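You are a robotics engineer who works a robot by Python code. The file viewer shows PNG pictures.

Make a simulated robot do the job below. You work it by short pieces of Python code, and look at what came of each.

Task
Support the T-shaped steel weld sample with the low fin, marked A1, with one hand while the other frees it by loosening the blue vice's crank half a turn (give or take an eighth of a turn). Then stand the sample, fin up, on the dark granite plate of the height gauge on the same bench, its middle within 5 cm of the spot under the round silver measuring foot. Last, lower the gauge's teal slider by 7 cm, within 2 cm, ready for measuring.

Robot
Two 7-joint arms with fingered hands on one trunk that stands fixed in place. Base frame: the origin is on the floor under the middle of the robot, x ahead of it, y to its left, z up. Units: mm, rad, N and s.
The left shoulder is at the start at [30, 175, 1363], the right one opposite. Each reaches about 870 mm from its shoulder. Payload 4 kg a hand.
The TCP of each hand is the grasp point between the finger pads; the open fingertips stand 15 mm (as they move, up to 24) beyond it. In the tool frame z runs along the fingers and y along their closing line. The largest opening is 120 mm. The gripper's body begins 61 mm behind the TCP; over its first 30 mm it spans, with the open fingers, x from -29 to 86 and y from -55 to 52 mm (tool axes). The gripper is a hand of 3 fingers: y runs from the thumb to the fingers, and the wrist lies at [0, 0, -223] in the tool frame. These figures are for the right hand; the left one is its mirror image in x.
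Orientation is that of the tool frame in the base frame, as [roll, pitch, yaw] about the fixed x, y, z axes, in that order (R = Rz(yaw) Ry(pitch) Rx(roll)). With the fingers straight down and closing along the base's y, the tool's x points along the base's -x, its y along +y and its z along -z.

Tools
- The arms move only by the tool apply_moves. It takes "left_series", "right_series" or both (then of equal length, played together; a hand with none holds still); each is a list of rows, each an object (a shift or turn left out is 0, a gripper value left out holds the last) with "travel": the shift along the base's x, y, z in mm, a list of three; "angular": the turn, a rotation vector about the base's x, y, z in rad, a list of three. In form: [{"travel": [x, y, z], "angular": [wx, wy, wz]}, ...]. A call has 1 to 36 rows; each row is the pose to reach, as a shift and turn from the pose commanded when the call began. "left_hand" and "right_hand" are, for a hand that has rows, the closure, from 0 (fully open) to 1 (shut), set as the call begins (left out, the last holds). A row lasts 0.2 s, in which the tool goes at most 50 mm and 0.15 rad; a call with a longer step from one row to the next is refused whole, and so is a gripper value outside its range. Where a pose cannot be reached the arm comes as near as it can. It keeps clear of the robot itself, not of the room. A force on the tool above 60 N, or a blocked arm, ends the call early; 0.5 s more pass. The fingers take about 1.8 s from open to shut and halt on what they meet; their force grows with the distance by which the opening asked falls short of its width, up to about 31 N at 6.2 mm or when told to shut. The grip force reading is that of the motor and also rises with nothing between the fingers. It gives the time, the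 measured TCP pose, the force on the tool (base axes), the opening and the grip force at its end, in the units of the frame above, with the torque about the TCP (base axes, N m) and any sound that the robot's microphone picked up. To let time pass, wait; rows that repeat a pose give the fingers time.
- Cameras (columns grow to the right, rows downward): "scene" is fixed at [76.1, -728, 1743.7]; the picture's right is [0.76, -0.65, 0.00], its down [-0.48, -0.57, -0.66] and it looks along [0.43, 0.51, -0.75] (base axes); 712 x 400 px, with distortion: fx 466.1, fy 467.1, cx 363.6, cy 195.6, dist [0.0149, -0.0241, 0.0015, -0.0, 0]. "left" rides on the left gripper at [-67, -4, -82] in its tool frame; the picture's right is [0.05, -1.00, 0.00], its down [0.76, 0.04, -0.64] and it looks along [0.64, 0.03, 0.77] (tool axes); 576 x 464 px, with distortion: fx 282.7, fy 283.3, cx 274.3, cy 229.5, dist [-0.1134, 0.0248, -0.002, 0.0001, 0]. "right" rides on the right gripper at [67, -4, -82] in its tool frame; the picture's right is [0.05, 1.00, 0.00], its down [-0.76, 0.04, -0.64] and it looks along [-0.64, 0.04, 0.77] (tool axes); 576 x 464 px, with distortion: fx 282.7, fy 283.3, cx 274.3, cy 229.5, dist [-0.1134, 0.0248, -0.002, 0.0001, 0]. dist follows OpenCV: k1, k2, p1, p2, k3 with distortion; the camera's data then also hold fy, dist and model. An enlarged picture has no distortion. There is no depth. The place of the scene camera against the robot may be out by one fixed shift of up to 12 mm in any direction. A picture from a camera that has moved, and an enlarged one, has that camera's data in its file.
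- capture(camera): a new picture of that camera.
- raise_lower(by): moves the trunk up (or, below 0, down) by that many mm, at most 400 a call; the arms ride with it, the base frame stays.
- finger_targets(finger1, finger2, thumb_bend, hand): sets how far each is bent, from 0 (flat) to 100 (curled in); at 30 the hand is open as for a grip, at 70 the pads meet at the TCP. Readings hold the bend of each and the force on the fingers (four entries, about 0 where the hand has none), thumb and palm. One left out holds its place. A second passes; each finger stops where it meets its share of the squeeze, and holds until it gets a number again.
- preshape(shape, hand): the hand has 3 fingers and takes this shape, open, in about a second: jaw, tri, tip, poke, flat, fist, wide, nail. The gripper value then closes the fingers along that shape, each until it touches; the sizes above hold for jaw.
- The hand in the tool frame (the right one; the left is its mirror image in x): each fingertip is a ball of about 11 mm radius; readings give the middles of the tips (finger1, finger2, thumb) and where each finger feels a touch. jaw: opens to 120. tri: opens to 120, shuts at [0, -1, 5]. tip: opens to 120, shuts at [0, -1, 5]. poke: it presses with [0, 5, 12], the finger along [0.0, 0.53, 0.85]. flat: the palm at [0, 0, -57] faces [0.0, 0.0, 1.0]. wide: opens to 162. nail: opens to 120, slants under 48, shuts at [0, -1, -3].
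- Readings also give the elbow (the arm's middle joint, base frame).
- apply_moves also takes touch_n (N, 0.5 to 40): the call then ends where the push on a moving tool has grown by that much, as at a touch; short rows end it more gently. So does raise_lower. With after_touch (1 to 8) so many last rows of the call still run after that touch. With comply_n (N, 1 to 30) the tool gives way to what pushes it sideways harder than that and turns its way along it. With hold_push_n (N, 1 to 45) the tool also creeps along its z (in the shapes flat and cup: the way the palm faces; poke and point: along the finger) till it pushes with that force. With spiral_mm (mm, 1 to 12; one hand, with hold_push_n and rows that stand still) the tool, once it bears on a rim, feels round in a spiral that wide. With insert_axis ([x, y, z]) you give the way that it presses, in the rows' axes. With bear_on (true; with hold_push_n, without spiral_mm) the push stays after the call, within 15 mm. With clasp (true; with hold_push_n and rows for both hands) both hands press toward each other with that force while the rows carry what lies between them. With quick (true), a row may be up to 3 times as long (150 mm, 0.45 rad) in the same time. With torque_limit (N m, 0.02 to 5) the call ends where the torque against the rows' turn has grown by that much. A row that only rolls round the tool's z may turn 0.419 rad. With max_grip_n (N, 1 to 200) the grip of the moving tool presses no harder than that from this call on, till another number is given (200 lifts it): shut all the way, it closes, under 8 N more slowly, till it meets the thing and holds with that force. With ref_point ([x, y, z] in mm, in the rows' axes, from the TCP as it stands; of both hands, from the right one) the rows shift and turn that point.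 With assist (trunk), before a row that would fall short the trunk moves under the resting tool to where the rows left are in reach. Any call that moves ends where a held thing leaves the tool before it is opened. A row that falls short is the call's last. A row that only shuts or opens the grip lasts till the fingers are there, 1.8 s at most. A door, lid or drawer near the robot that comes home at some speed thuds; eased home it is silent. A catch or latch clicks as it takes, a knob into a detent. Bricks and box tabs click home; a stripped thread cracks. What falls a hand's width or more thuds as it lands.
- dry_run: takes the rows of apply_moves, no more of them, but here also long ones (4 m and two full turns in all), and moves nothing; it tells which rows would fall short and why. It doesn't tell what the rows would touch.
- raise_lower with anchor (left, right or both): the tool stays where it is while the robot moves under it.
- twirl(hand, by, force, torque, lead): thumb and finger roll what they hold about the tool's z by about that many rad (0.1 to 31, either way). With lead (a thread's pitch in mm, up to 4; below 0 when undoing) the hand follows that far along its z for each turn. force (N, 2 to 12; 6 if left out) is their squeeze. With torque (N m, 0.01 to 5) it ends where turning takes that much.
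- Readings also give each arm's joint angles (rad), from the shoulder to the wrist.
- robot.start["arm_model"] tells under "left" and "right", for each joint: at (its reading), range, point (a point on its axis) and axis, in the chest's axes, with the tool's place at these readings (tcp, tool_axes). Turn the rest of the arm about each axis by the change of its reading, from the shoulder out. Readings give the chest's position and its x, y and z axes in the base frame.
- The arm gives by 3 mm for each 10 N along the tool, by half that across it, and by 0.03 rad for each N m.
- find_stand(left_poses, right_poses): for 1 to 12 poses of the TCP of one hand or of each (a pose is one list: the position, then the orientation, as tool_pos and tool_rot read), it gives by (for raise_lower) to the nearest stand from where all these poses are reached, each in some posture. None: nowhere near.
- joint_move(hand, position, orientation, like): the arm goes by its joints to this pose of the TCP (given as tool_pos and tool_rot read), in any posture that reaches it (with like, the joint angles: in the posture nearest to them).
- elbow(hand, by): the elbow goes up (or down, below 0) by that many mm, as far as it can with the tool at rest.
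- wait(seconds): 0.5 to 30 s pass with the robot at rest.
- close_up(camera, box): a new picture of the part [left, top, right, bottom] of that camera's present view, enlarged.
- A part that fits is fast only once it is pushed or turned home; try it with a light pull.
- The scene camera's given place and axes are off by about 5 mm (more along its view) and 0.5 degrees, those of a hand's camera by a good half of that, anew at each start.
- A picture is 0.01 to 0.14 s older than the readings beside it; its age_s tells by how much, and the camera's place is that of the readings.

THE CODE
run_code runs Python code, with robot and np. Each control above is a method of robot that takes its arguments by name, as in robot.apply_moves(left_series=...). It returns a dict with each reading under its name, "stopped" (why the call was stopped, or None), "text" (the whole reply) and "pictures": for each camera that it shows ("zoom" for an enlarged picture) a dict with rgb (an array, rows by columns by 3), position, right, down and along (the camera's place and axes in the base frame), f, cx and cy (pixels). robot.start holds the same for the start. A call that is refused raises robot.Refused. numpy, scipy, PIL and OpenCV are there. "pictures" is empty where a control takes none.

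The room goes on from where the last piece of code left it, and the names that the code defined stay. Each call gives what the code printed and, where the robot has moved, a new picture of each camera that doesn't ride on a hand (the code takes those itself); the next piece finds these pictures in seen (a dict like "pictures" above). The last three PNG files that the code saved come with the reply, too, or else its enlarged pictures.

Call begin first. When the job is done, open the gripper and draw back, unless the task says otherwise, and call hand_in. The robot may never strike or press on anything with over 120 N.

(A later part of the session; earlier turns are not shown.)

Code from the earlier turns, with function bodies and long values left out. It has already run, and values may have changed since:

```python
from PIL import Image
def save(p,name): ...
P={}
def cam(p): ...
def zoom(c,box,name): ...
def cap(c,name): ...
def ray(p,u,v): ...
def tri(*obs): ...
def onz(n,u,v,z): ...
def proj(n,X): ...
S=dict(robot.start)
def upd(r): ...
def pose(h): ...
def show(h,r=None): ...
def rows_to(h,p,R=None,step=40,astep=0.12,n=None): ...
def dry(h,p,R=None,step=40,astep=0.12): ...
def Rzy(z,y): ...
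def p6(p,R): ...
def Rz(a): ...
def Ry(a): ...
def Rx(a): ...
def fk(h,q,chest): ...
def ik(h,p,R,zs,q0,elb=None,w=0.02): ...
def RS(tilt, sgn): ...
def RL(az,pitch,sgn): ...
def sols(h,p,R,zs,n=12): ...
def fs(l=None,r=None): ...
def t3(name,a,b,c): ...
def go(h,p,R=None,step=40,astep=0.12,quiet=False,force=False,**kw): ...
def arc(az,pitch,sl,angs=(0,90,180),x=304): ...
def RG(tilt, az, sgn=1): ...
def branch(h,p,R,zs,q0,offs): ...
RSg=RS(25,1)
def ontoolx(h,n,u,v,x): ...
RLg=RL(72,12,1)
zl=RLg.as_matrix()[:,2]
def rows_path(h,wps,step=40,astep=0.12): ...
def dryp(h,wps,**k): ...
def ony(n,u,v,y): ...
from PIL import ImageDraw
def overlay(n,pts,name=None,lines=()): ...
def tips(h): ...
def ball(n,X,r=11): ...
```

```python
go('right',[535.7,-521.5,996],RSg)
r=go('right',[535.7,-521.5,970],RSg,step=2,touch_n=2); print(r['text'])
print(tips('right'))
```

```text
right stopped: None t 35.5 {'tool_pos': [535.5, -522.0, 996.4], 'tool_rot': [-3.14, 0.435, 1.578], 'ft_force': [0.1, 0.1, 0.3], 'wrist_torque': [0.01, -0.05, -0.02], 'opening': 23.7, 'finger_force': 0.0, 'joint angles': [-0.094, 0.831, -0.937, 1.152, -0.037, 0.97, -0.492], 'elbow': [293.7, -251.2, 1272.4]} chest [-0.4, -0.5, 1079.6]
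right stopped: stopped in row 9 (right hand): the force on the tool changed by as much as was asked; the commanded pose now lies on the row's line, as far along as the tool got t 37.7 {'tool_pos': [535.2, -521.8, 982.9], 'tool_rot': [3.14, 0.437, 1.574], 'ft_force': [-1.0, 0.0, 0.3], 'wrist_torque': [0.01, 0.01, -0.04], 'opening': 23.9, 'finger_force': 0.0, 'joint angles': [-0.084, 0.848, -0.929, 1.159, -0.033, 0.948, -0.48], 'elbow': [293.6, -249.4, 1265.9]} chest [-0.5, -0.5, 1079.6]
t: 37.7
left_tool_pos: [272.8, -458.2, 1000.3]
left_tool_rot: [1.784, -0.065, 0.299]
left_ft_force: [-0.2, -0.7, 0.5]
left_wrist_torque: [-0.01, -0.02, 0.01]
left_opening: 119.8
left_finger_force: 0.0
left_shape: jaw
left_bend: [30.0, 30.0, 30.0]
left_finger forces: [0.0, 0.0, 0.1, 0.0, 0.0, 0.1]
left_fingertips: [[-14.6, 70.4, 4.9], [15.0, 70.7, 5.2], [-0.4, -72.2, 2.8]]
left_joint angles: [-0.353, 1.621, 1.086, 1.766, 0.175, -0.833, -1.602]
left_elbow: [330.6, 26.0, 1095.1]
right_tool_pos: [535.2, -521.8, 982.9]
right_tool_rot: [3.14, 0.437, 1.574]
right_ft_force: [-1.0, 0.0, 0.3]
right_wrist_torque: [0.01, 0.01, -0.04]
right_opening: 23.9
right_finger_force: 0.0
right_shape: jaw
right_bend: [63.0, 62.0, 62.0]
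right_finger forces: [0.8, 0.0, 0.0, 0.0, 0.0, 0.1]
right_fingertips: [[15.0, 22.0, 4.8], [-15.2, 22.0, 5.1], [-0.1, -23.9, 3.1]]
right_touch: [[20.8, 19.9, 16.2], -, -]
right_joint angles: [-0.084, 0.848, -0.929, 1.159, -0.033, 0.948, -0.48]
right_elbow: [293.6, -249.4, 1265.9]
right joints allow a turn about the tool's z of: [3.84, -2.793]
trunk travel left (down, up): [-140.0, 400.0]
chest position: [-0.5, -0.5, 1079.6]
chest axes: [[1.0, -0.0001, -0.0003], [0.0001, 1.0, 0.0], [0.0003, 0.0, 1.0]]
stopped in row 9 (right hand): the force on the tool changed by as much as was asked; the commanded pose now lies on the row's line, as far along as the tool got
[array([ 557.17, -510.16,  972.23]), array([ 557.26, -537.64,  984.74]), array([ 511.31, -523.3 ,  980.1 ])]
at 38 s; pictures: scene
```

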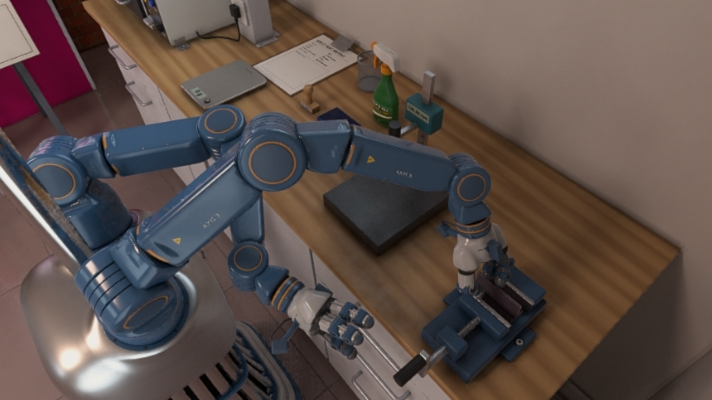

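```python
go('right',[535.7,-521.5,996],RSg,quiet=True)
go('right',[558.6,-521.5,996],RSg,step=8,right_hand=0.86)
upd(robot.wait(seconds=0.6)); print(S['right_opening'],S['right_fingertips'])
r=go('right',[558.6,-521.5,953],RSg,step=3,touch_n=2); print(S['right_finger forces'],r.get('right_touch'))
print(tips('right'))
cap('right','r6')
```

```text
right stopped: None t 39.5 {'tool_pos': [559.0, -520.5, 993.9], 'tool_rot': [-3.133, 0.43, 1.566], 'ft_force': [0.8, 0.7, -1.0], 'wrist_torque': [0.02, 0.03, 0.01], 'opening': 17.3, 'finger_force': 0.1, 'joint angles': [-0.033, 0.904, -0.902, 0.983, -0.014, 1.07, -0.473], 'elbow': [304.1, -259.3, 1250.6]} chest [-0.5, -0.5, 1079.6]
16.6 [[15.1, 19.4, 5.3], [-15.1, 18.5, 4.9], [-0.6, -20.6, 2.8]]
right stopped: stopped in row 14 (right hand): the force on the tool changed by as much as was asked; the commanded pose now lies on the row's line, as far along as the tool got t 43.5 {'tool_pos': [557.8, -520.7, 958.5], 'tool_rot': [-3.139, 0.433, 1.573], 'ft_force': [-0.5, -0.1, 2.0], 'wrist_torque': [0.04, -0.01, 0.02], 'opening': 16.5, 'finger_force': 0.1, 'joint angles': [-0.023, 0.934, -0.887, 1.052, -0.014, 0.965, -0.457], 'elbow': [315.1, -256.2, 1240.1]} chest [-0.6, -0.5, 1079.6]
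[1.5, 0.0, 0.0, 0.1, 0.0, 0.0] [[20.1, 32.2, 8.0], None, None]
[array([ 575.36, -508.48,  948.85]), array([ 576.32, -536.44,  960.34]), array([ 537.2 , -522.44,  956.26])]
r6 {'position': array([ 553.6, -425.7, 1002.2]), 'right': array([ 1.  ,  0.05, -0.02]), 'down': array([ 0.04, -0.42,  0.91]), 'along': array([ 0.04, -0.9 , -0.42]), 'f': 282.7, 'cx': 274.3, 'cy': 229.5, 'fy': 283.3, 'dist': array([-0.11,  0.02, -0.  ,  0.  ,  0.  ]), 'model': 'radial', 'age_s': 0.123}
at 43 s; pictures: scene, r6.png
```

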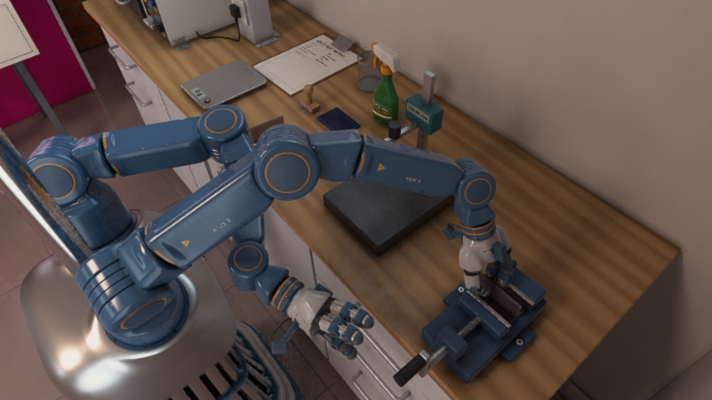

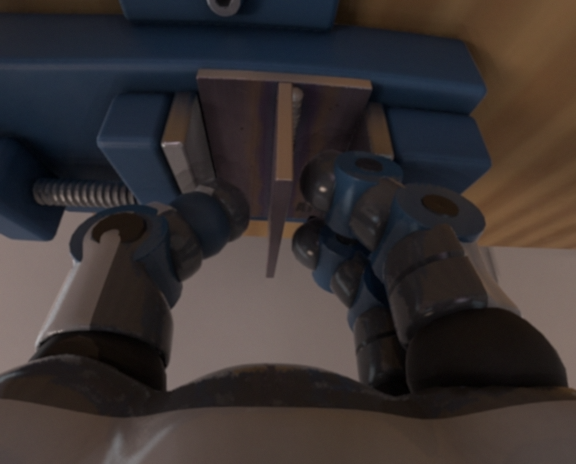

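```python
RSg=RS(19,1)
go('right',[557.5,-521.5,963],RSg,step=2,right_hand=0.915)
upd(robot.wait(seconds=0.6)); print(S['right_opening'],S['right_fingertips'],S['right_finger forces'])
r=go('right',[557.5,-521.5,951],RSg,step=1.5,touch_n=2); print(S['right_finger forces'],r.get('right_touch'))
print(tips('right'))
cap('right','r6')
```

```text
right stopped: None t 44.5 {'tool_pos': [557.8, -521.5, 962.5], 'tool_rot': [3.132, 0.34, 1.571], 'ft_force': [-0.6, -1.2, 0.4], 'wrist_torque': [-0.01, -0.01, 0.0], 'opening': 13.8, 'finger_force': 16.9, 'joint angles': [0.049, 0.911, -0.822, 0.976, 0.038, 1.054, -0.52], 'elbow': [305.4, -274.6, 1235.3]} chest [-0.4, -0.6, 1079.6]
10.2 [[15.5, 12.4, 2.6], [-14.8, 9.6, 2.6], [-0.2, -12.3, 0.4]] [1.7, 0.8, 0.0, 0.0, 2.2, 0.0]
right stopped: stopped in row 4 (right hand): the held thing left the tool; the commanded pose is now the measured one t 46.3 {'tool_pos': [557.3, -521.4, 960.2], 'tool_rot': [3.136, 0.338, 1.569], 'ft_force': [0.3, 0.9, -0.5], 'wrist_torque': [0.01, -0.04, 0.02], 'opening': 10.1, 'finger_force': 0.0, 'joint angles': [0.051, 0.916, -0.82, 0.976, 0.038, 1.051, -0.518], 'elbow': [310.0, -277.4, 1235.3]} chest [-0.6, -0.5, 1079.6]
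[0.1, 0.0, 0.1, 0.0, 0.0, 0.1] None
[array([ 572.75, -508.97,  950.72]), array([ 573.8 , -537.66,  960.17]), array([ 541.11, -522.55,  957.44])]
r6 {'position': array([ 551.6, -431.2, 1015.2]), 'right': array([ 1.  ,  0.05, -0.01]), 'down': array([ 0.04, -0.51,  0.86]), 'along': array([ 0.04, -0.86, -0.51]), 'f': 282.7, 'cx': 274.3, 'cy': 229.5, 'fy': 283.3, 'dist': array([-0.11,  0.02, -0.  ,  0.  ,  0.  ]), 'model': 'radial', 'age_s': 0.121}
at 46 s; pictures: scene, r6.png
```

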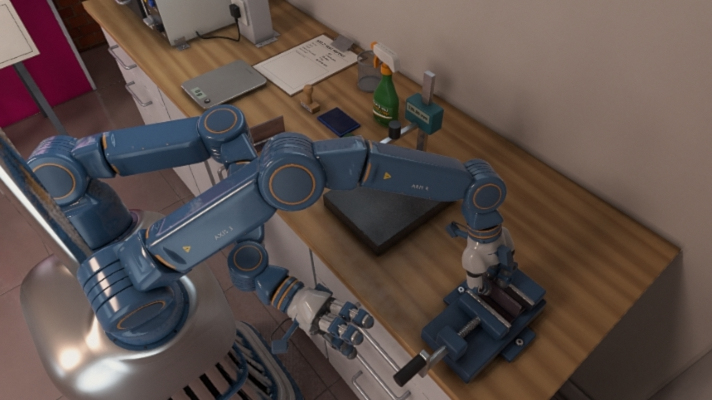

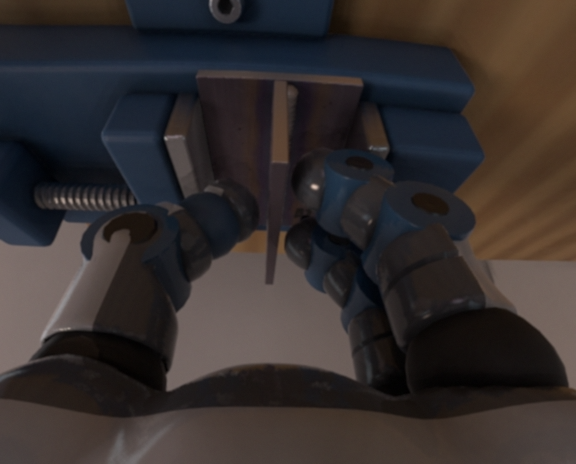

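```python
r=go('right',[557.7,-521.5,950],RSg,step=1.5,touch_n=2); print(S['right_finger forces'],r.get('right_touch'))
print(tips('right'))
cap('right','r6')
```

```text
right stopped: stopped in row 5 (right hand): the force on the tool changed by as much as was asked; the commanded pose now lies on the row's line, as far along as the tool got t 47.9 {'tool_pos': [559.3, -521.4, 954.1], 'tool_rot': [3.134, 0.336, 1.569], 'ft_force': [-1.6, -0.9, 1.4], 'wrist_torque': [0.01, -0.04, 0.02], 'opening': 10.1, 'finger_force': 0.1, 'joint angles': [0.056, 0.925, -0.817, 0.972, 0.04, 1.044, -0.515], 'elbow': [310.5, -275.7, 1236.0]} chest [-0.6, -0.5, 1079.6]
[1.4, 0.1, 0.0, 0.0, 0.0, 0.0] [[18.5, 30.1, 7.0], None, None]
[array([ 574.46, -508.84,  944.95]), array([ 575.81, -537.65,  954.07]), array([ 543.12, -522.56,  951.31])]
r6 {'position': array([ 555. , -431.1, 1008.7]), 'right': array([ 1.  ,  0.05, -0.01]), 'down': array([ 0.04, -0.51,  0.86]), 'along': array([ 0.04, -0.86, -0.51]), 'f': 282.7, 'cx': 274.3, 'cy': 229.5, 'fy': 283.3, 'dist': array([-0.11,  0.02, -0.  ,  0.  ,  0.  ]), 'model': 'radial', 'age_s': 0.107}
at 48 s; pictures: scene, r6.png
```

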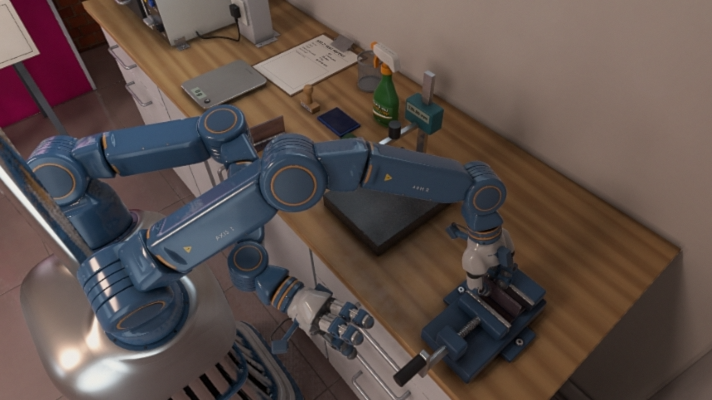

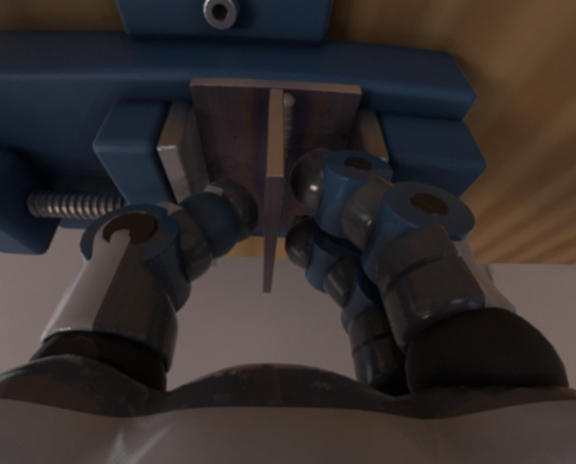

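```python
def hold(h,n=3,**kw):
    r=upd(robot.apply_moves(**{h+'_series':[{'travel':[0,0,0]}]*n},**kw)); show(h); print(S[h+'_fingertips'],S[h+'_finger forces'],r.get(h+'_touch')); return r
def rel(h,d,n=1,w=(0,0,0),pad=0,**kw):
    rows=[{'travel':(np.array(d,float)*i/n).tolist(),'angular':(np.array(w,float)*i/n).tolist()} for i in range(1,n+1)]
    rows+= [rows[-1]]*pad
    r=upd(robot.apply_moves(**{h+'_series':rows},**kw)); show(h); print(S[h+'_fingertips'],S[h+'_finger forces'],r.get(h+'_touch')); return r
rel('right',[-1.2,0,-0.5],pad=2)
hold('right',6,right_hand=1.0)
print(tips('right'))
cap('right','r7')
```

```text
right stopped: None t 48.5 {'tool_pos': [557.4, -522.7, 954.0], 'tool_rot': [3.141, 0.331, 1.57], 'ft_force': [-0.2, -0.1, 0.3], 'wrist_torque': [-0.02, -0.02, -0.01], 'opening': 10.1, 'finger_force': 0.0, 'joint angles': [0.063, 0.925, -0.813, 0.967, 0.042, 1.054, -0.522], 'elbow': [309.1, -275.2, 1229.8]} chest [-0.5, -0.5, 1079.6]
[[15.1, 15.6, 4.6], [-15.3, 16.5, 5.5], [-0.2, -16.2, 2.9]] [0.0, 0.0, 0.0, 0.0, 0.0, 0.0] None
right stopped: None t 50.8 {'tool_pos': [557.6, -522.8, 953.5], 'tool_rot': [3.136, 0.331, 1.573], 'ft_force': [3.1, -1.8, -1.6], 'wrist_torque': [0.02, -0.12, 0.04], 'opening': 1.0, 'finger_force': 30.9, 'joint angles': [0.059, 0.92, -0.813, 0.979, 0.042, 1.044, -0.522], 'elbow': [309.3, -275.5, 1234.7]} chest [1.8, -0.0, 1078.1]
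[[14.9, 10.3, 7.3], [-15.9, 9.9, 8.6], [-0.4, -11.0, 1.7]] [15.2, 14.5, 0.0, 0.1, 26.3, 0.0] [[15.3, 2.8, 7.0], [-15.0, 3.0, 6.3], [0.2, -1.9, 3.4]]
[array([ 567.91, -511.04,  941.81]), array([ 567.59, -540.59,  950.59]), array([ 546.61, -523.77,  951.96])]
r7 {'position': array([ 553. , -432.7, 1009.6]), 'right': array([ 1.  ,  0.06, -0.01]), 'down': array([ 0.04, -0.51,  0.86]), 'along': array([ 0.04, -0.86, -0.51]), 'f': 282.7, 'cx': 274.3, 'cy': 229.5, 'fy': 283.3, 'dist': array([-0.11,  0.02, -0.  ,  0.  ,  0.  ]), 'model': 'radial', 'age_s': 0.099}
at 51 s; pictures: scene, r7.png
```

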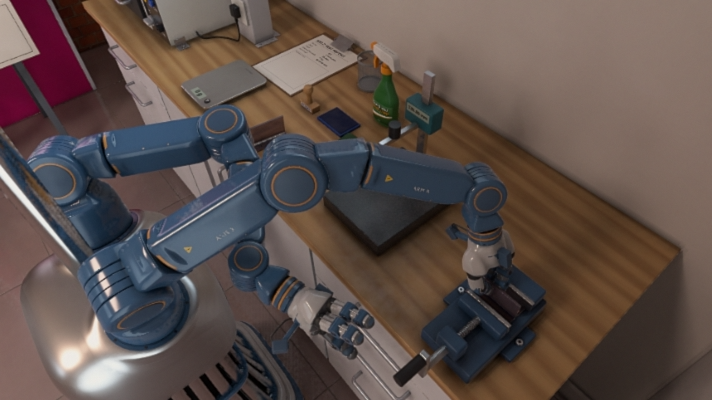

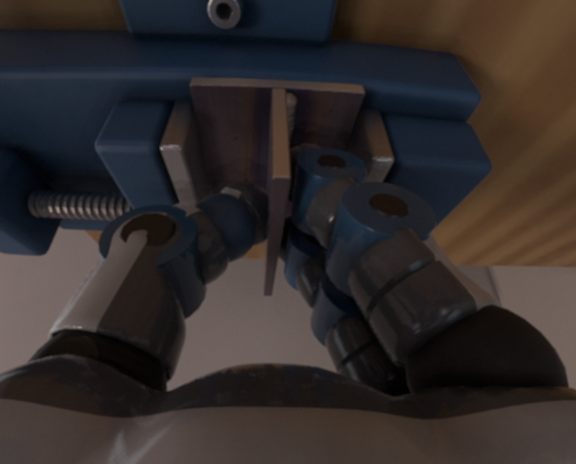

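```python
H=np.array([305,-549.5,985.])
dryp('left',[(H-40*zl,RLg),(H,RLg)]+[(H+[0,52.5*np.sin(a),52.5*(np.cos(a)-1)],RLg) for a in np.radians(np.arange(15,200,15))])
go('left',H-45*zl,RLg,step=15,left_hand=0.5)
hold('left',4)
cap('left','l2'); overlay('l2',tips('left'),lines=[ball('l2',X) for X in tips('left')]+[[[285,-549.5,991.5],[339,-549.5,991.5]]])
show('right')
```

```text
16 every row is in reach
left fingertips at the last pose, as now bent (base frame): [[290.0, -588.0, 949.0], [319.0, -579.0, 951.0], [305.0, -551.0, 811.0]]
left stopped: None t 52.7 {'tool_pos': [289.6, -508.4, 995.0], 'tool_rot': [1.782, -0.063, 0.3], 'ft_force': [0.3, 0.6, 0.3], 'wrist_torque': [0.02, -0.03, -0.03], 'opening': 60.0, 'finger_force': 0.0, 'joint angles': [-0.466, 1.684, 1.084, 1.513, 0.182, -0.709, -1.618], 'elbow': [309.1, -9.2, 1091.4]} chest [0.4, -0.3, 1083.8]
left stopped: None t 53.6 {'tool_pos': [289.6, -508.4, 994.9], 'tool_rot': [1.782, -0.063, 0.3], 'ft_force': [0.8, 0.2, 0.0], 'wrist_torque': [0.0, 0.03, 0.03], 'opening': 60.2, 'finger_force': 0.1, 'joint angles': [-0.466, 1.684, 1.084, 1.513, 0.182, -0.709, -1.618], 'elbow': [309.1, -9.2, 1091.4]} chest [0.4, -0.3, 1083.8]
[[-14.6, 41.0, 4.1], [15.3, 40.0, 4.2], [-0.2, -42.4, 2.6]] [0.0, 0.1, 0.0, 0.0, 0.1, 0.0] None
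l2 {'position': array([ 199.7, -451.9, 1004.8]), 'right': array([ 0.05,  0.23, -0.97]), 'down': array([0.54, 0.81, 0.22]), 'along': array([ 0.84, -0.53, -0.09]), 'f': 282.7, 'cx': 274.3, 'cy': 229.5, 'fy': 283.3, 'dist': array([-0.11,  0.02, -0.  ,  0.  ,  0.  ]), 'model': 'radial', 'age_s': 0.1}
right stopped: None t 53.6 {'tool_pos': [557.7, -522.7, 953.8], 'tool_rot': [3.136, 0.331, 1.573], 'ft_force': [3.1, -0.2, -1.5], 'wrist_torque': [0.05, -0.1, 0.06], 'opening': 1.0, 'finger_force': 31.1, 'joint angles': [0.061, 0.925, -0.812, 0.983, 0.044, 1.035, -0.522], 'elbow': [308.3, -277.9, 1242.2]} chest [0.4, -0.3, 1083.8]
at 54 s; pictures: scene, l2.png, l2_o.png
```

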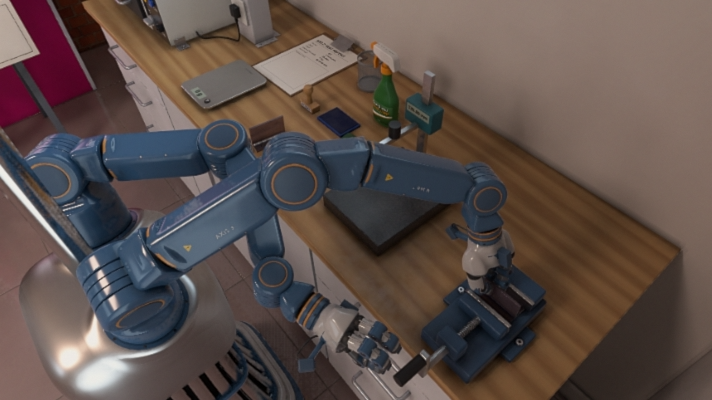

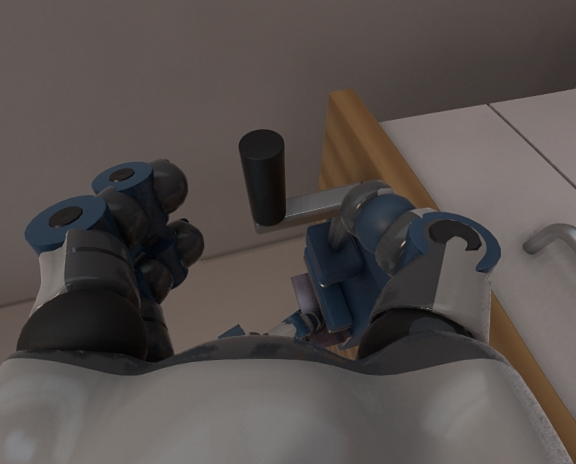

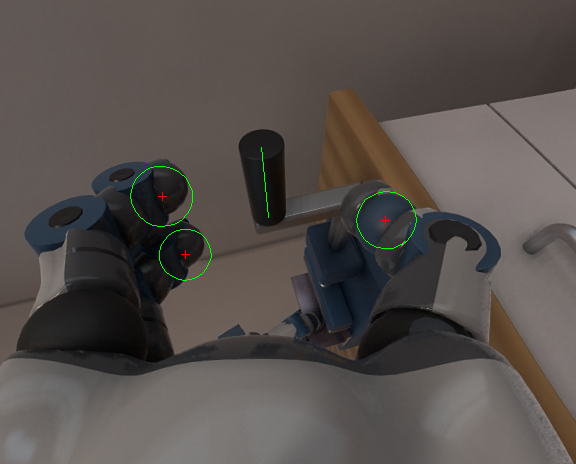

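```python
print(tri(('l1z',136,87),('l2',261.5,144.5)))
H=np.array([305,-549.5,987.])
go('left',H,RLg,step=5,touch_n=3)
cap('left','l3')
zoom('scene',[340,310,460,400],'s_h')
```

```text
(array([ 303.6, -572.9,  988.2]), [0.3, 0.3])
left stopped: None t 55.9 {'tool_pos': [304.8, -550.4, 986.3], 'tool_rot': [1.782, -0.07, 0.297], 'ft_force': [-0.3, -0.1, 0.6], 'wrist_torque': [0.0, -0.01, -0.01], 'opening': 60.3, 'finger_force': 0.0, 'joint angles': [-0.583, 1.726, 1.068, 1.262, 0.199, -0.579, -1.616], 'elbow': [285.5, -44.8, 1091.1]} chest [0.4, -0.3, 1083.8]
l3 {'position': array([ 216.6, -492.7,  997.8]), 'right': array([ 0.06,  0.24, -0.97]), 'down': array([0.53, 0.81, 0.23]), 'along': array([ 0.84, -0.53, -0.08]), 'f': 282.7, 'cx': 274.3, 'cy': 229.5, 'fy': 283.3, 'dist': array([-0.11,  0.02, -0.  ,  0.  ,  0.  ]), 'model': 'radial', 'age_s': 0.121}
s_h {'position': array([  76.1, -728. , 1743.7]), 'right': array([ 0.76, -0.65,  0.  ]), 'down': array([-0.48, -0.57, -0.66]), 'along': array([ 0.43,  0.51, -0.75]), 'f': 2074.7, 'cx': 194.3, 'cy': -506.8, 'age_s': 0.103} (398, 712, 3)
at 56 s; pictures: scene, l3.png, s_h.png
```

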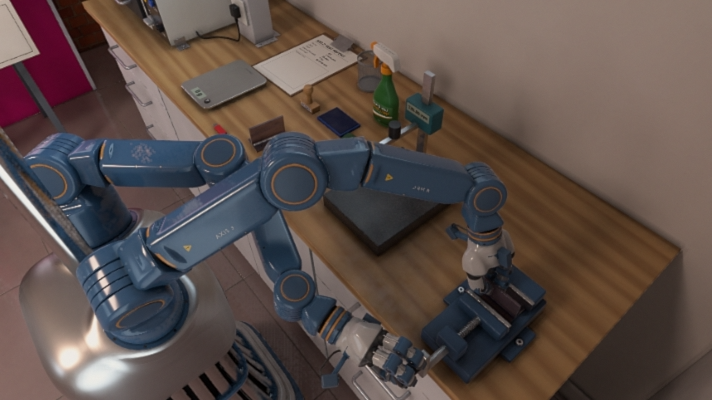

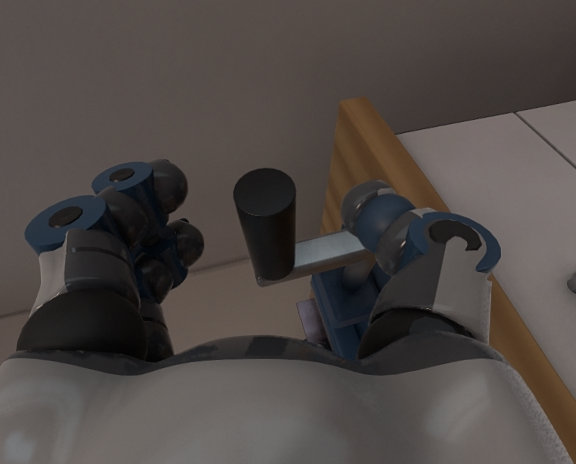

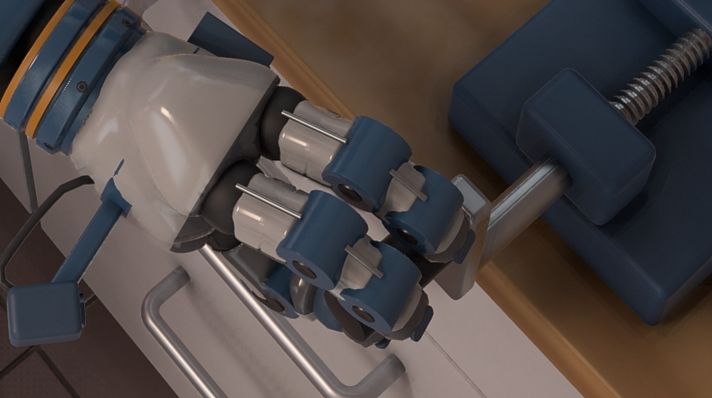

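```python
print(tri(('l1z',136,87),('l2',261.5,144.5),('l3',265,192)))
r=hold('left',8,left_hand=1.0,max_grip_n=10)
def touches(h,r):
    p0,R0=pose(h); return [None if t is None else np.round(p0+R0.apply(t),1) for t in (r.get(h+'_touch') or [])]
print(tips('left'),touches('left',r))
cap('left','l4')
zoom('scene',[340,310,460,400],'s_h')
```

```text
(array([ 290. , -554.9,  990.5]), [1.0, 1.4, 0.6])
left stopped: None t 60.0 {'tool_pos': [304.9, -550.7, 986.4], 'tool_rot': [1.781, -0.072, 0.299], 'ft_force': [0.2, -0.8, 0.2], 'wrist_torque': [0.02, -0.04, 0.0], 'opening': 17.6, 'finger_force': 10.5, 'joint angles': [-0.585, 1.726, 1.068, 1.26, 0.197, -0.579, -1.616], 'elbow': [285.5, -44.8, 1091.1]} chest [0.4, -0.4, 1083.8]
[[-14.8, 16.7, 6.0], [14.7, 17.5, 5.6], [0.0, -21.3, 3.2]] [3.6, 5.1, 0.0, 0.0, 7.8, 0.0] [[-14.0, 8.9, 0.6], [15.2, 10.3, 4.8], [-0.1, -11.5, 1.9]]
[array([ 292.51, -564.31, 1000.38]), array([ 320.5 , -555.44, 1003.36]), array([ 305.99, -548.99,  964.96])] [array([ 291.7, -557.3,  993.9]), array([ 320.8, -553. ,  996.5]), array([ 305.4, -550. ,  974.8])]
l4 {'position': array([ 216.6, -493. ,  997.8]), 'right': array([ 0.06,  0.24, -0.97]), 'down': array([0.53, 0.81, 0.23]), 'along': array([ 0.84, -0.53, -0.08]), 'f': 282.7, 'cx': 274.3, 'cy': 229.5, 'fy': 283.3, 'dist': array([-0.11,  0.02, -0.  ,  0.  ,  0.  ]), 'model': 'radial', 'age_s': 0.111}
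s_h {'position': array([  76.1, -728. , 1743.7]), 'right': array([ 0.76, -0.65,  0.  ]), 'down': array([-0.48, -0.57, -0.66]), 'along': array([ 0.43,  0.51, -0.75]), 'f': 2074.7, 'cx': 194.3, 'cy': -506.8, 'age_s': 0.094} (398, 712, 3)
at 60 s; pictures: scene, l4.png, s_h.png
```

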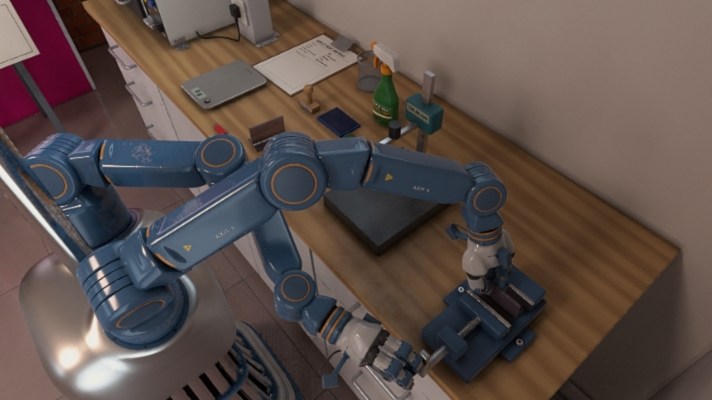

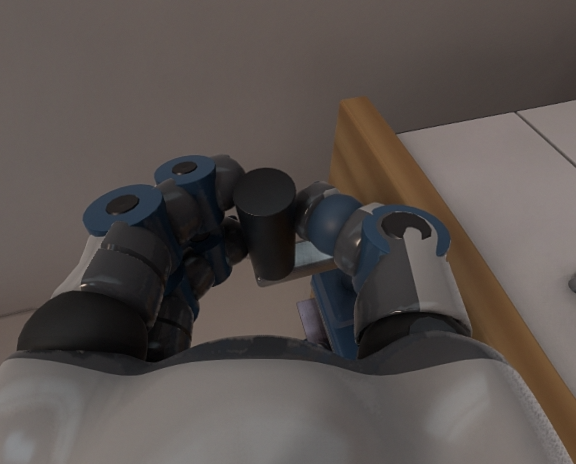

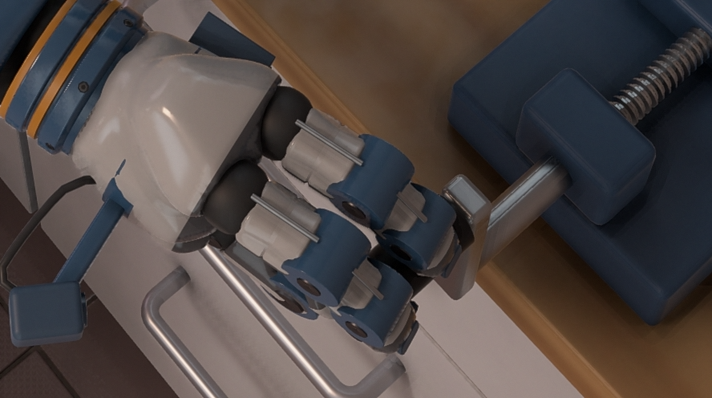

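```python
hold('left',4,left_hand=1.0,max_grip_n=24)
RAD=52.5; ang=0.0; L0=pose('left')[0].copy()
def cpt(a): a=np.radians(a); return np.array([0,RAD*np.sin(a),RAD*(np.cos(a)-1)])
def crank(to,step=3,**kw):
    global ang
    n=int(np.ceil(abs(to-ang)/step)); rows=[{'travel':(cpt(a)-cpt(ang)).tolist()} for a in np.linspace(ang,to,n+1)[1:]]
    r=upd(robot.apply_moves(left_series=rows,**kw))
    if r['stopped'] is None: ang=to
    a=np.radians(ang); F=np.array(S['left_ft_force'])
    print('ang',ang,'stopped',r['stopped'],'pos err',pose('left')[0]-L0-cpt(ang),'F tang',round(F@[0,np.cos(a),-np.sin(a)],1),'F rad',round(F@[0,np.sin(a),np.cos(a)],1),'Fx',F[0],'T',S['left_wrist_torque'],'open',S['left_opening'])
    print('   touch',r.get('left_touch'),S['left_finger forces'],'| right F',S['right_ft_force'],S['right_wrist_torque'],S['right_tool_pos'], [l for l in r['text'].split('\n') if 'sound' in l or 'heard' in l])
    return r
r=crank(8,step=2,touch_n=30)
if r['stopped'] is None: r=crank(20,step=2,touch_n=25)
cap('left','l5')
```

```text
left stopped: None t 60.9 {'tool_pos': [304.9, -550.7, 987.7], 'tool_rot': [1.781, -0.072, 0.299], 'ft_force': [0.6, -2.3, 0.6], 'wrist_torque': [-0.03, -0.05, 0.03], 'opening': 17.2, 'finger_force': 24.2, 'joint angles': [-0.585, 1.728, 1.068, 1.258, 0.197, -0.579, -1.616], 'elbow': [284.8, -41.8, 1091.7]} chest [0.4, -0.4, 1083.8]
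[[-15.2, 15.6, 4.3], [14.7, 17.5, 5.6], [0.0, -20.2, 1.6]] [9.3, 11.3, 0.0, 0.0, 19.5, 0.0] [[-14.0, 8.8, 0.8], [14.7, 10.3, 4.8], [-0.3, -11.5, 2.5]]
ang 8 stopped None pos err [0.7  0.19 0.31] F tang -4.9 F rad 1.3 Fx 0.1 T [-0.11, -0.12, 0.05] open 17.1
   touch [[-13.6, 7.5, -0.2], [16.2, 9.3, 4.4], [0.5, -11.9, 0.4]] [8.3, 13.5, 0.0, 0.0, 19.4, 0.0] | right F [3.2, 0.2, -0.9] [-0.02, -0.12, 0.05] [557.6, -522.8, 954.0] []
ang 20 stopped None pos err [-0.2   1.14 -3.23] F tang -4.4 F rad -1.5 Fx 2.0 T [-0.06, -0.05, 0.0] open 16.7
   touch [[-13.4, 5.5, -2.3], [14.9, 9.0, 1.8], [1.3, -10.5, -2.0]] [6.0, 10.0, 0.1, 0.0, 18.4, 0.1] | right F [3.2, 1.1, -1.4] [0.06, -0.18, 0.0] [557.7, -522.7, 953.9] []
l5 {'position': array([ 215.5, -475.8,  991.2]), 'right': array([ 0.06,  0.24, -0.97]), 'down': array([0.53, 0.81, 0.23]), 'along': array([ 0.84, -0.53, -0.08]), 'f': 282.7, 'cx': 274.3, 'cy': 229.5, 'fy': 283.3, 'dist': array([-0.11,  0.02, -0.  ,  0.  ,  0.  ]), 'model': 'radial', 'age_s': 0.118}
at 64 s; pictures: scene, l5.png
```

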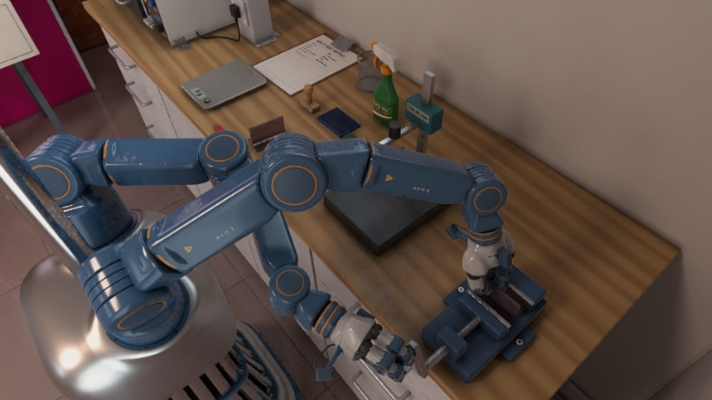

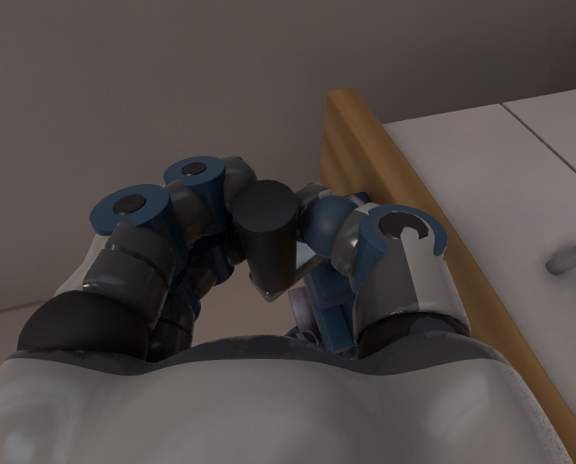

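```python
for to in (40,60):
    r=crank(to,step=4,touch_n=15)
    if r['stopped']: break
cap('left','l6')
zoom('scene',[340,290,480,400],'s_h')
```

```text
ang 40 stopped None pos err [ 0.2  -4.05 -4.42] F tang -7.9 F rad -7.5 Fx 0.1 T [-0.14, -0.09, -0.02] open 14.7
   touch [[-12.8, 4.8, -4.4], [15.7, 6.3, 0.9], [1.6, -11.7, -3.1]] [2.7, 8.9, 0.0, 0.0, 19.3, 0.1] | right F [2.0, 1.9, 0.3] [0.05, -0.16, 0.02] [556.5, -521.8, 953.7] []
ang 60 stopped None pos err [-0.4  -6.17 -3.15] F tang -11.2 F rad -19.0 Fx 2.0 T [-0.27, -0.05, -0.03] open 12.7
   touch [[-12.7, 2.1, -6.4], [16.3, 5.2, -0.9], [1.5, -13.2, -4.0]] [3.1, 7.4, 0.0, 0.1, 22.4, 0.1] | right F [1.4, 0.8, 0.9] [0.09, -0.19, 0.04] [557.4, -524.5, 954.3] []
l6 {'position': array([ 215.4, -455.2,  966.8]), 'right': array([ 0.06,  0.23, -0.97]), 'down': array([0.54, 0.81, 0.23]), 'along': array([ 0.84, -0.53, -0.08]), 'f': 282.7, 'cx': 274.3, 'cy': 229.5, 'fy': 283.3, 'dist': array([-0.11,  0.02, -0.  ,  0.  ,  0.  ]), 'model': 'radial', 'age_s': 0.123}
s_h {'position': array([  76.1, -728. , 1743.7]), 'right': array([ 0.76, -0.65,  0.  ]), 'down': array([-0.48, -0.57, -0.66]), 'along': array([ 0.43,  0.51, -0.75]), 'f': 1697.4, 'cx': 187.4, 'cy': -342.4, 'age_s': 0.106} (398, 712, 3)
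at 67 s; pictures: scene, l6.png, s_h.png
```

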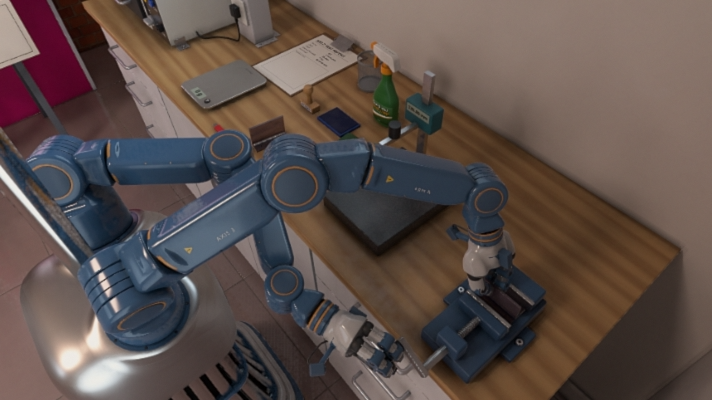

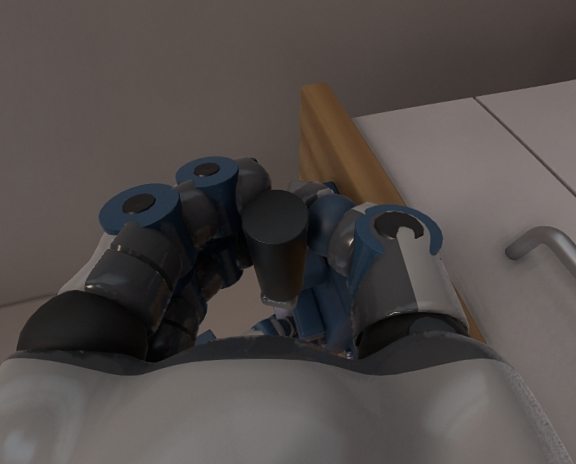

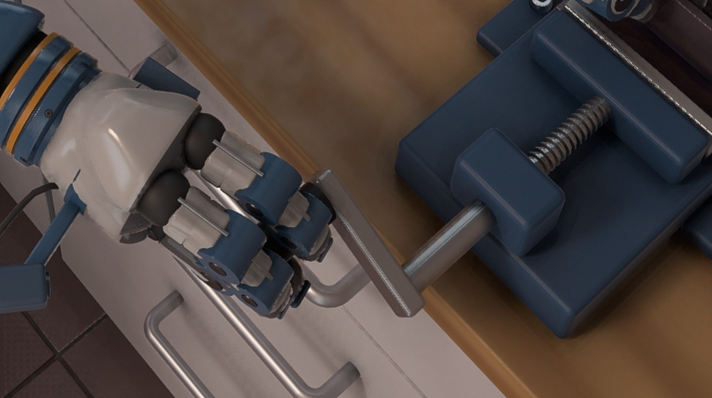

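```python
def onx(n,u,v,x):
    o,d=ray(P[n],u,v); return np.round(o+d*(x-o[0])/d[0],1)
ref=onx('l4',266,193,290); print(ref)
for n,u,v in (('l3',265,192),('l5',265,206),('l6',275,216)):
    h=onx(n,u,v,290)-ref+[290,-550.3,985.8]; print(n,h, 'ang',np.degrees(np.arctan2(h[1]+550.3,h[2]-933.3)).round(1),'r',np.hypot(h[1]+550.3,h[2]-933.3).round(1))
hold('left',6,left_hand=0.62)
cap('left','l7')
```

```text
[ 290.  -553.9  990.2]
l3 [ 290.  -550.6  985.9] ang -0.3 r 52.6
l5 [ 290.  -528.8  980.7] ang 24.4 r 52.0
l6 [ 290.  -504.   954.2] ang 65.7 r 50.8
left stopped: None t 70.0 {'tool_pos': [305.4, -513.8, 957.0], 'tool_rot': [1.779, -0.072, 0.295], 'ft_force': [-0.5, 0.1, 0.8], 'wrist_torque': [0.04, 0.02, 0.01], 'opening': 45.0, 'finger_force': 0.1, 'joint angles': [-0.45, 1.756, 1.056, 1.438, 0.075, -0.649, -1.578], 'elbow': [308.9, -11.2, 1066.2]} chest [0.5, 0.5, 1080.0]
[[-15.4, 33.2, 4.1], [15.0, 33.9, 4.8], [-0.1, -35.5, 3.8]] [0.1, 0.0, 0.0, 0.0, 0.0, 0.1] None
l7 {'position': array([ 216.1, -456.9,  966.3]), 'right': array([ 0.06,  0.23, -0.97]), 'down': array([0.54, 0.81, 0.23]), 'along': array([ 0.84, -0.53, -0.08]), 'f': 282.7, 'cx': 274.3, 'cy': 229.5, 'fy': 283.3, 'dist': array([-0.11,  0.02, -0.  ,  0.  ,  0.  ]), 'model': 'radial', 'age_s': 0.096}
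at 70 s; pictures: scene, l7.png
```

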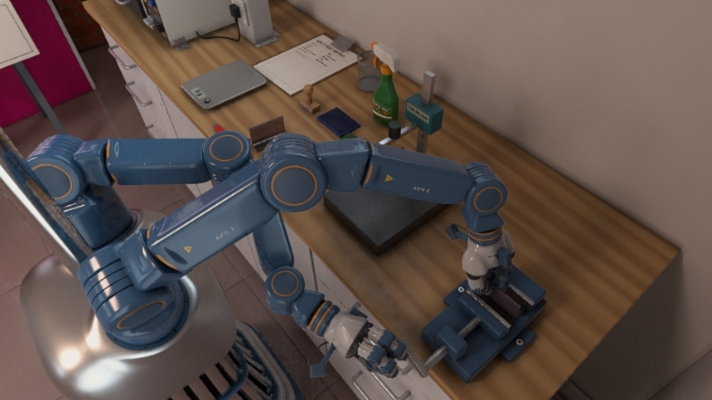

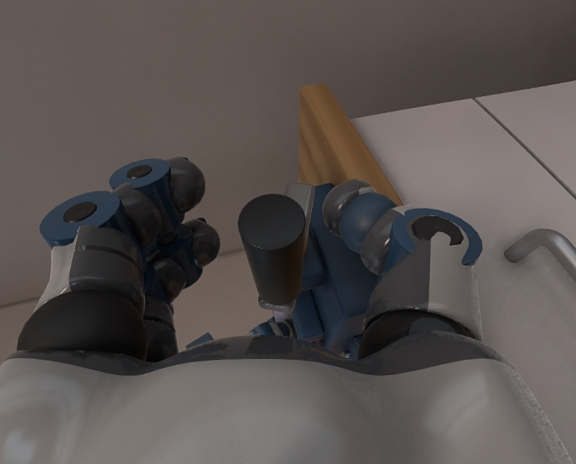

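```python
def hmeas(n,u,v):
    h=onx(n,u,v,290)-ref+[290,-550.3,985.8]; a=np.degrees(np.arctan2(h[1]+550.3,h[2]-933.3)); print(n,h,'ang',a.round(1),'r',np.hypot(h[1]+550.3,h[2]-933.3).round(1)); return h,a
h,a=hmeas('l7',272,221)
ang=float(a); RAD=52.0
L0=np.array([305,-550.3+6,985.3+1.5])
go('left',L0+cpt(ang),RLg,step=4)
r=hold('left',8,left_hand=1.0,max_grip_n=12); print(touches('left',r))
for to in (82,100):
    r=crank(to,step=4,touch_n=15)
    if r['stopped']: break
cap('left','l8')
```

```text
l7 [ 290.  -503.4  955.1] ang 65.1 r 51.7
left stopped: None t 71.3 {'tool_pos': [304.3, -487.7, 959.7], 'tool_rot': [1.785, -0.063, 0.304], 'ft_force': [-0.5, 0.0, 0.2], 'wrist_torque': [0.01, 0.02, -0.02], 'opening': 45.0, 'finger_force': 0.0, 'joint angles': [-0.386, 1.712, 1.038, 1.566, 0.082, -0.705, -1.566], 'elbow': [322.6, 9.9, 1068.8]} chest [0.5, 0.6, 1080.0]
left stopped: None t 74.6 {'tool_pos': [304.0, -485.3, 959.8], 'tool_rot': [1.78, -0.065, 0.306], 'ft_force': [-0.6, 3.9, 1.7], 'wrist_torque': [0.01, 0.02, -0.01], 'opening': 11.4, 'finger_force': 5.4, 'joint angles': [-0.38, 1.712, 1.04, 1.573, 0.075, -0.71, -1.562], 'elbow': [321.6, 10.9, 1070.9]} chest [0.4, 1.0, 1080.0]
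[[-16.1, 15.2, 4.2], [14.9, 11.8, 5.4], [-0.1, -17.8, 3.2]] [3.8, 1.0, 0.0, 0.1, 3.8, 0.1] [[-15.7, 8.1, 6.8], [11.2, 7.5, 14.0], [-1.7, -10.8, 8.5]]
[array([ 291.2, -498.1,  965.3]), array([ 319. , -496.6,  964.9]), array([ 305. , -491.4,  947.4])]
ang 82 stopped None pos err [-0.5  12.51  4.56] F tang -2.2 F rad 5.7 Fx -1.9 T [-0.08, 0.04, -0.01] open 12.0
   touch [[-16.3, 7.7, 7.4], [10.7, 7.1, 15.2], [-2.0, -10.2, 9.4]] [5.2, 0.9, 0.0, 0.1, 2.8, 0.0] | right F [2.3, -0.7, -1.0] [-0.06, -0.15, 0.1] [556.6, -521.2, 954.4] []
ang 100 stopped None pos err [-0.4  12.29  4.33] F tang -2.5 F rad 5.7 Fx -0.7 T [-0.01, 0.05, -0.03] open 12.9
   touch [[-16.2, 8.0, 6.1], [13.8, 6.2, 13.5], [-2.4, -9.6, 7.8]] [5.7, 0.3, 0.0, 0.1, 3.8, 0.0] | right F [0.9, -0.3, -0.9] [-0.05, -0.13, 0.06] [558.0, -521.8, 955.5] []
l8 {'position': array([ 217.3, -424.3,  940.5]), 'right': array([ 0.05,  0.23, -0.97]), 'down': array([0.53, 0.82, 0.22]), 'along': array([ 0.85, -0.53, -0.08]), 'f': 282.7, 'cx': 274.3, 'cy': 229.5, 'fy': 283.3, 'dist': array([-0.11,  0.02, -0.  ,  0.  ,  0.  ]), 'model': 'radial', 'age_s': 0.109}
at 77 s; pictures: scene, l8.png
```

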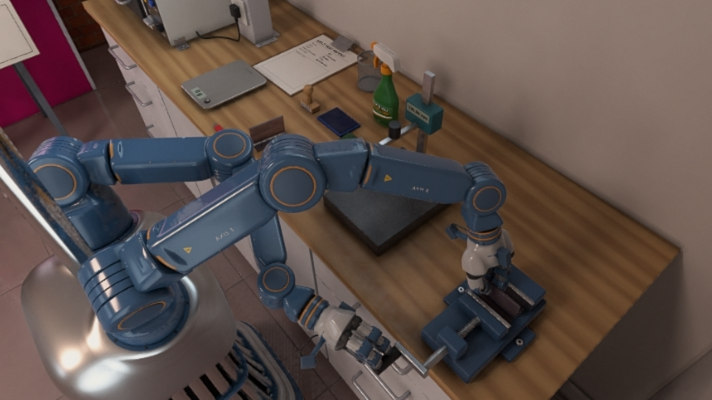

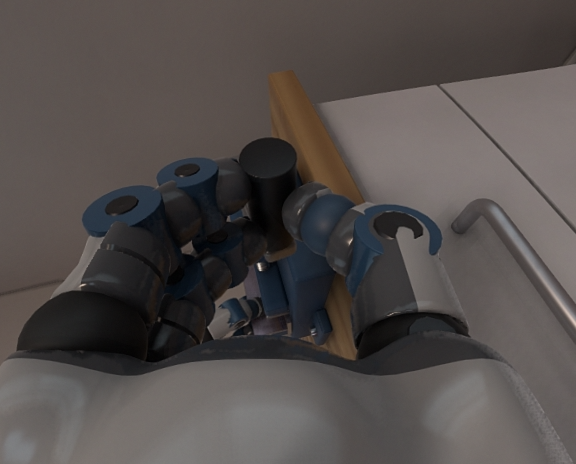

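```python
hmeas('l8',268,159)
hold('left',6,left_hand=0.62)
cap('left','l9')
```

```text
l8 [ 290.  -495.8  924.1] ang 99.6 r 55.3
left stopped: None t 80.7 {'tool_pos': [304.8, -480.9, 929.8], 'tool_rot': [1.782, -0.065, 0.304], 'ft_force': [-0.1, -0.1, -0.3], 'wrist_torque': [0.02, 0.0, 0.02], 'opening': 46.4, 'finger_force': 0.0, 'joint angles': [-0.349, 1.77, 1.026, 1.569, 0.002, -0.709, -1.553], 'elbow': [322.7, 16.5, 1045.1]} chest [1.6, -0.3, 1075.8]
[[-14.1, 33.0, 3.8], [15.5, 33.5, 5.1], [0.3, -33.5, 2.8]] [0.0, 0.0, 0.1, 0.1, 0.0, 0.0] None
l9 {'position': array([ 217.6, -424.4,  940.2]), 'right': array([ 0.05,  0.24, -0.97]), 'down': array([0.53, 0.82, 0.23]), 'along': array([ 0.85, -0.53, -0.08]), 'f': 282.7, 'cx': 274.3, 'cy': 229.5, 'fy': 283.3, 'dist': array([-0.11,  0.02, -0.  ,  0.  ,  0.  ]), 'model': 'radial', 'age_s': 0.121}
at 81 s; pictures: scene, l9.png
```

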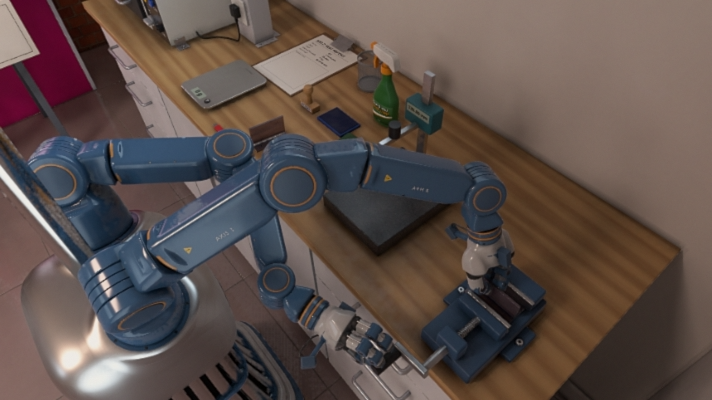

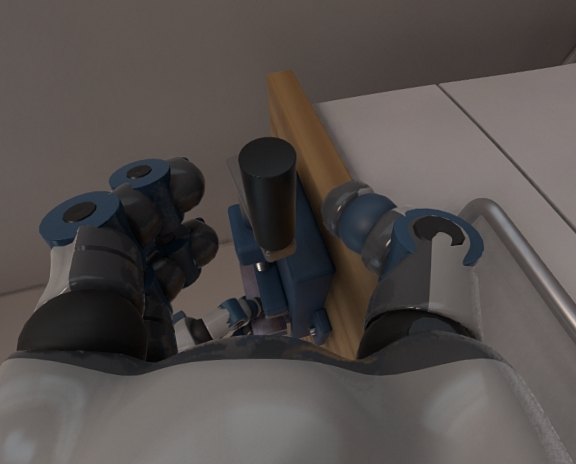

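```python
RAD=54.0; CZ=985.8-RAD
def hmeas(n,u,v,x=289.3):
    h=onx(n,u,v,x)-ref+[290,-550.3,985.8]; a=np.degrees(np.arctan2(h[1]+550.3,h[2]-CZ))%360; print(n,h,'ang',a.round(1),'r',np.hypot(h[1]+550.3,h[2]-CZ).round(1)); return h,a
h,a=hmeas('l9',267,159); ang=float(a)
L0=np.array([304,-550.3+5,985.8+1.5]); print(L0+cpt(ang))
go('left',L0+cpt(ang),RLg,step=4)
if np.linalg.norm(pose('left')[0]-L0-cpt(ang))>2: go('left',L0+cpt(ang),RLg,step=2)
r=hold('left',8,left_hand=1.0,max_grip_n=12); print(touches('left',r))
for to in (120,140):
    r=crank(to,step=4,touch_n=15)
    if r['stopped']: break
cap('left','l10')
```

```text
l9 [ 289.3 -494.9  924.2] ang 97.8 r 55.9
[ 304.   -491.8   925.96]
left stopped: None t 81.6 {'tool_pos': [303.8, -492.6, 925.1], 'tool_rot': [1.782, -0.065, 0.304], 'ft_force': [-0.3, -0.6, 0.2], 'wrist_torque': [0.0, 0.0, -0.01], 'opening': 46.4, 'finger_force': 0.0, 'joint angles': [-0.384, 1.791, 1.028, 1.513, -0.003, -0.693, -1.545], 'elbow': [319.0, 3.1, 1041.9]} chest [1.6, -0.3, 1075.8]
left stopped: None t 84.6 {'tool_pos': [304.1, -493.0, 925.1], 'tool_rot': [1.782, -0.067, 0.306], 'ft_force': [0.5, -1.5, 0.3], 'wrist_torque': [0.01, -0.06, 0.05], 'opening': 17.9, 'finger_force': 12.2, 'joint angles': [-0.386, 1.791, 1.028, 1.511, -0.003, -0.695, -1.545], 'elbow': [319.0, 3.1, 1041.9]} chest [0.1, -0.1, 1076.2]
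[[-15.8, 17.5, 4.0], [14.2, 18.4, 5.1], [0.5, -21.0, 2.5]] [4.7, 6.5, 0.0, 0.0, 10.2, 0.0] [[-14.6, 10.6, 2.3], [15.2, 10.2, 6.0], [0.4, -11.2, 2.1]]
[array([ 290.9, -501.9,  934. ]), array([ 320.4, -496.2,  934.8]), array([ 305.1, -492.4,  913.8])]
ang 120 stopped None pos err [ 0.   -1.67  1.8 ] F tang -3.2 F rad -1.5 Fx -0.9 T [-0.09, -0.09, 0.02] open 17.8
   touch [[-13.8, 9.0, 1.7], [15.5, 9.6, 5.9], [0.0, -12.5, 2.4]] [3.8, 8.8, 0.0, 0.0, 9.7, 0.0] | right F [1.4, -0.2, 0.0] [-0.05, -0.14, 0.13] [557.9, -522.1, 955.5] []
ang 140 stopped None pos err [-0.9  -0.31  1.37] F tang -1.5 F rad -3.5 Fx 1.9 T [-0.08, -0.15, 0.01] open 18.4
   touch [[-13.2, 9.4, -2.0], [15.9, 11.6, 3.9], [1.7, -9.7, -2.4]] [2.0, 9.5, 0.0, 0.0, 7.3, 0.0] | right F [0.2, 0.3, -0.9] [-0.08, -0.1, 0.11] [557.9, -522.1, 955.5] []
l10 {'position': array([ 214.9, -457. ,  903.3]), 'right': array([ 0.06,  0.23, -0.97]), 'down': array([0.53, 0.82, 0.23]), 'along': array([ 0.85, -0.53, -0.08]), 'f': 282.7, 'cx': 274.3, 'cy': 229.5, 'fy': 283.3, 'dist': array([-0.11,  0.02, -0.  ,  0.  ,  0.  ]), 'model': 'radial', 'age_s': 0.094}
at 88 s; pictures: scene, l10.png
```

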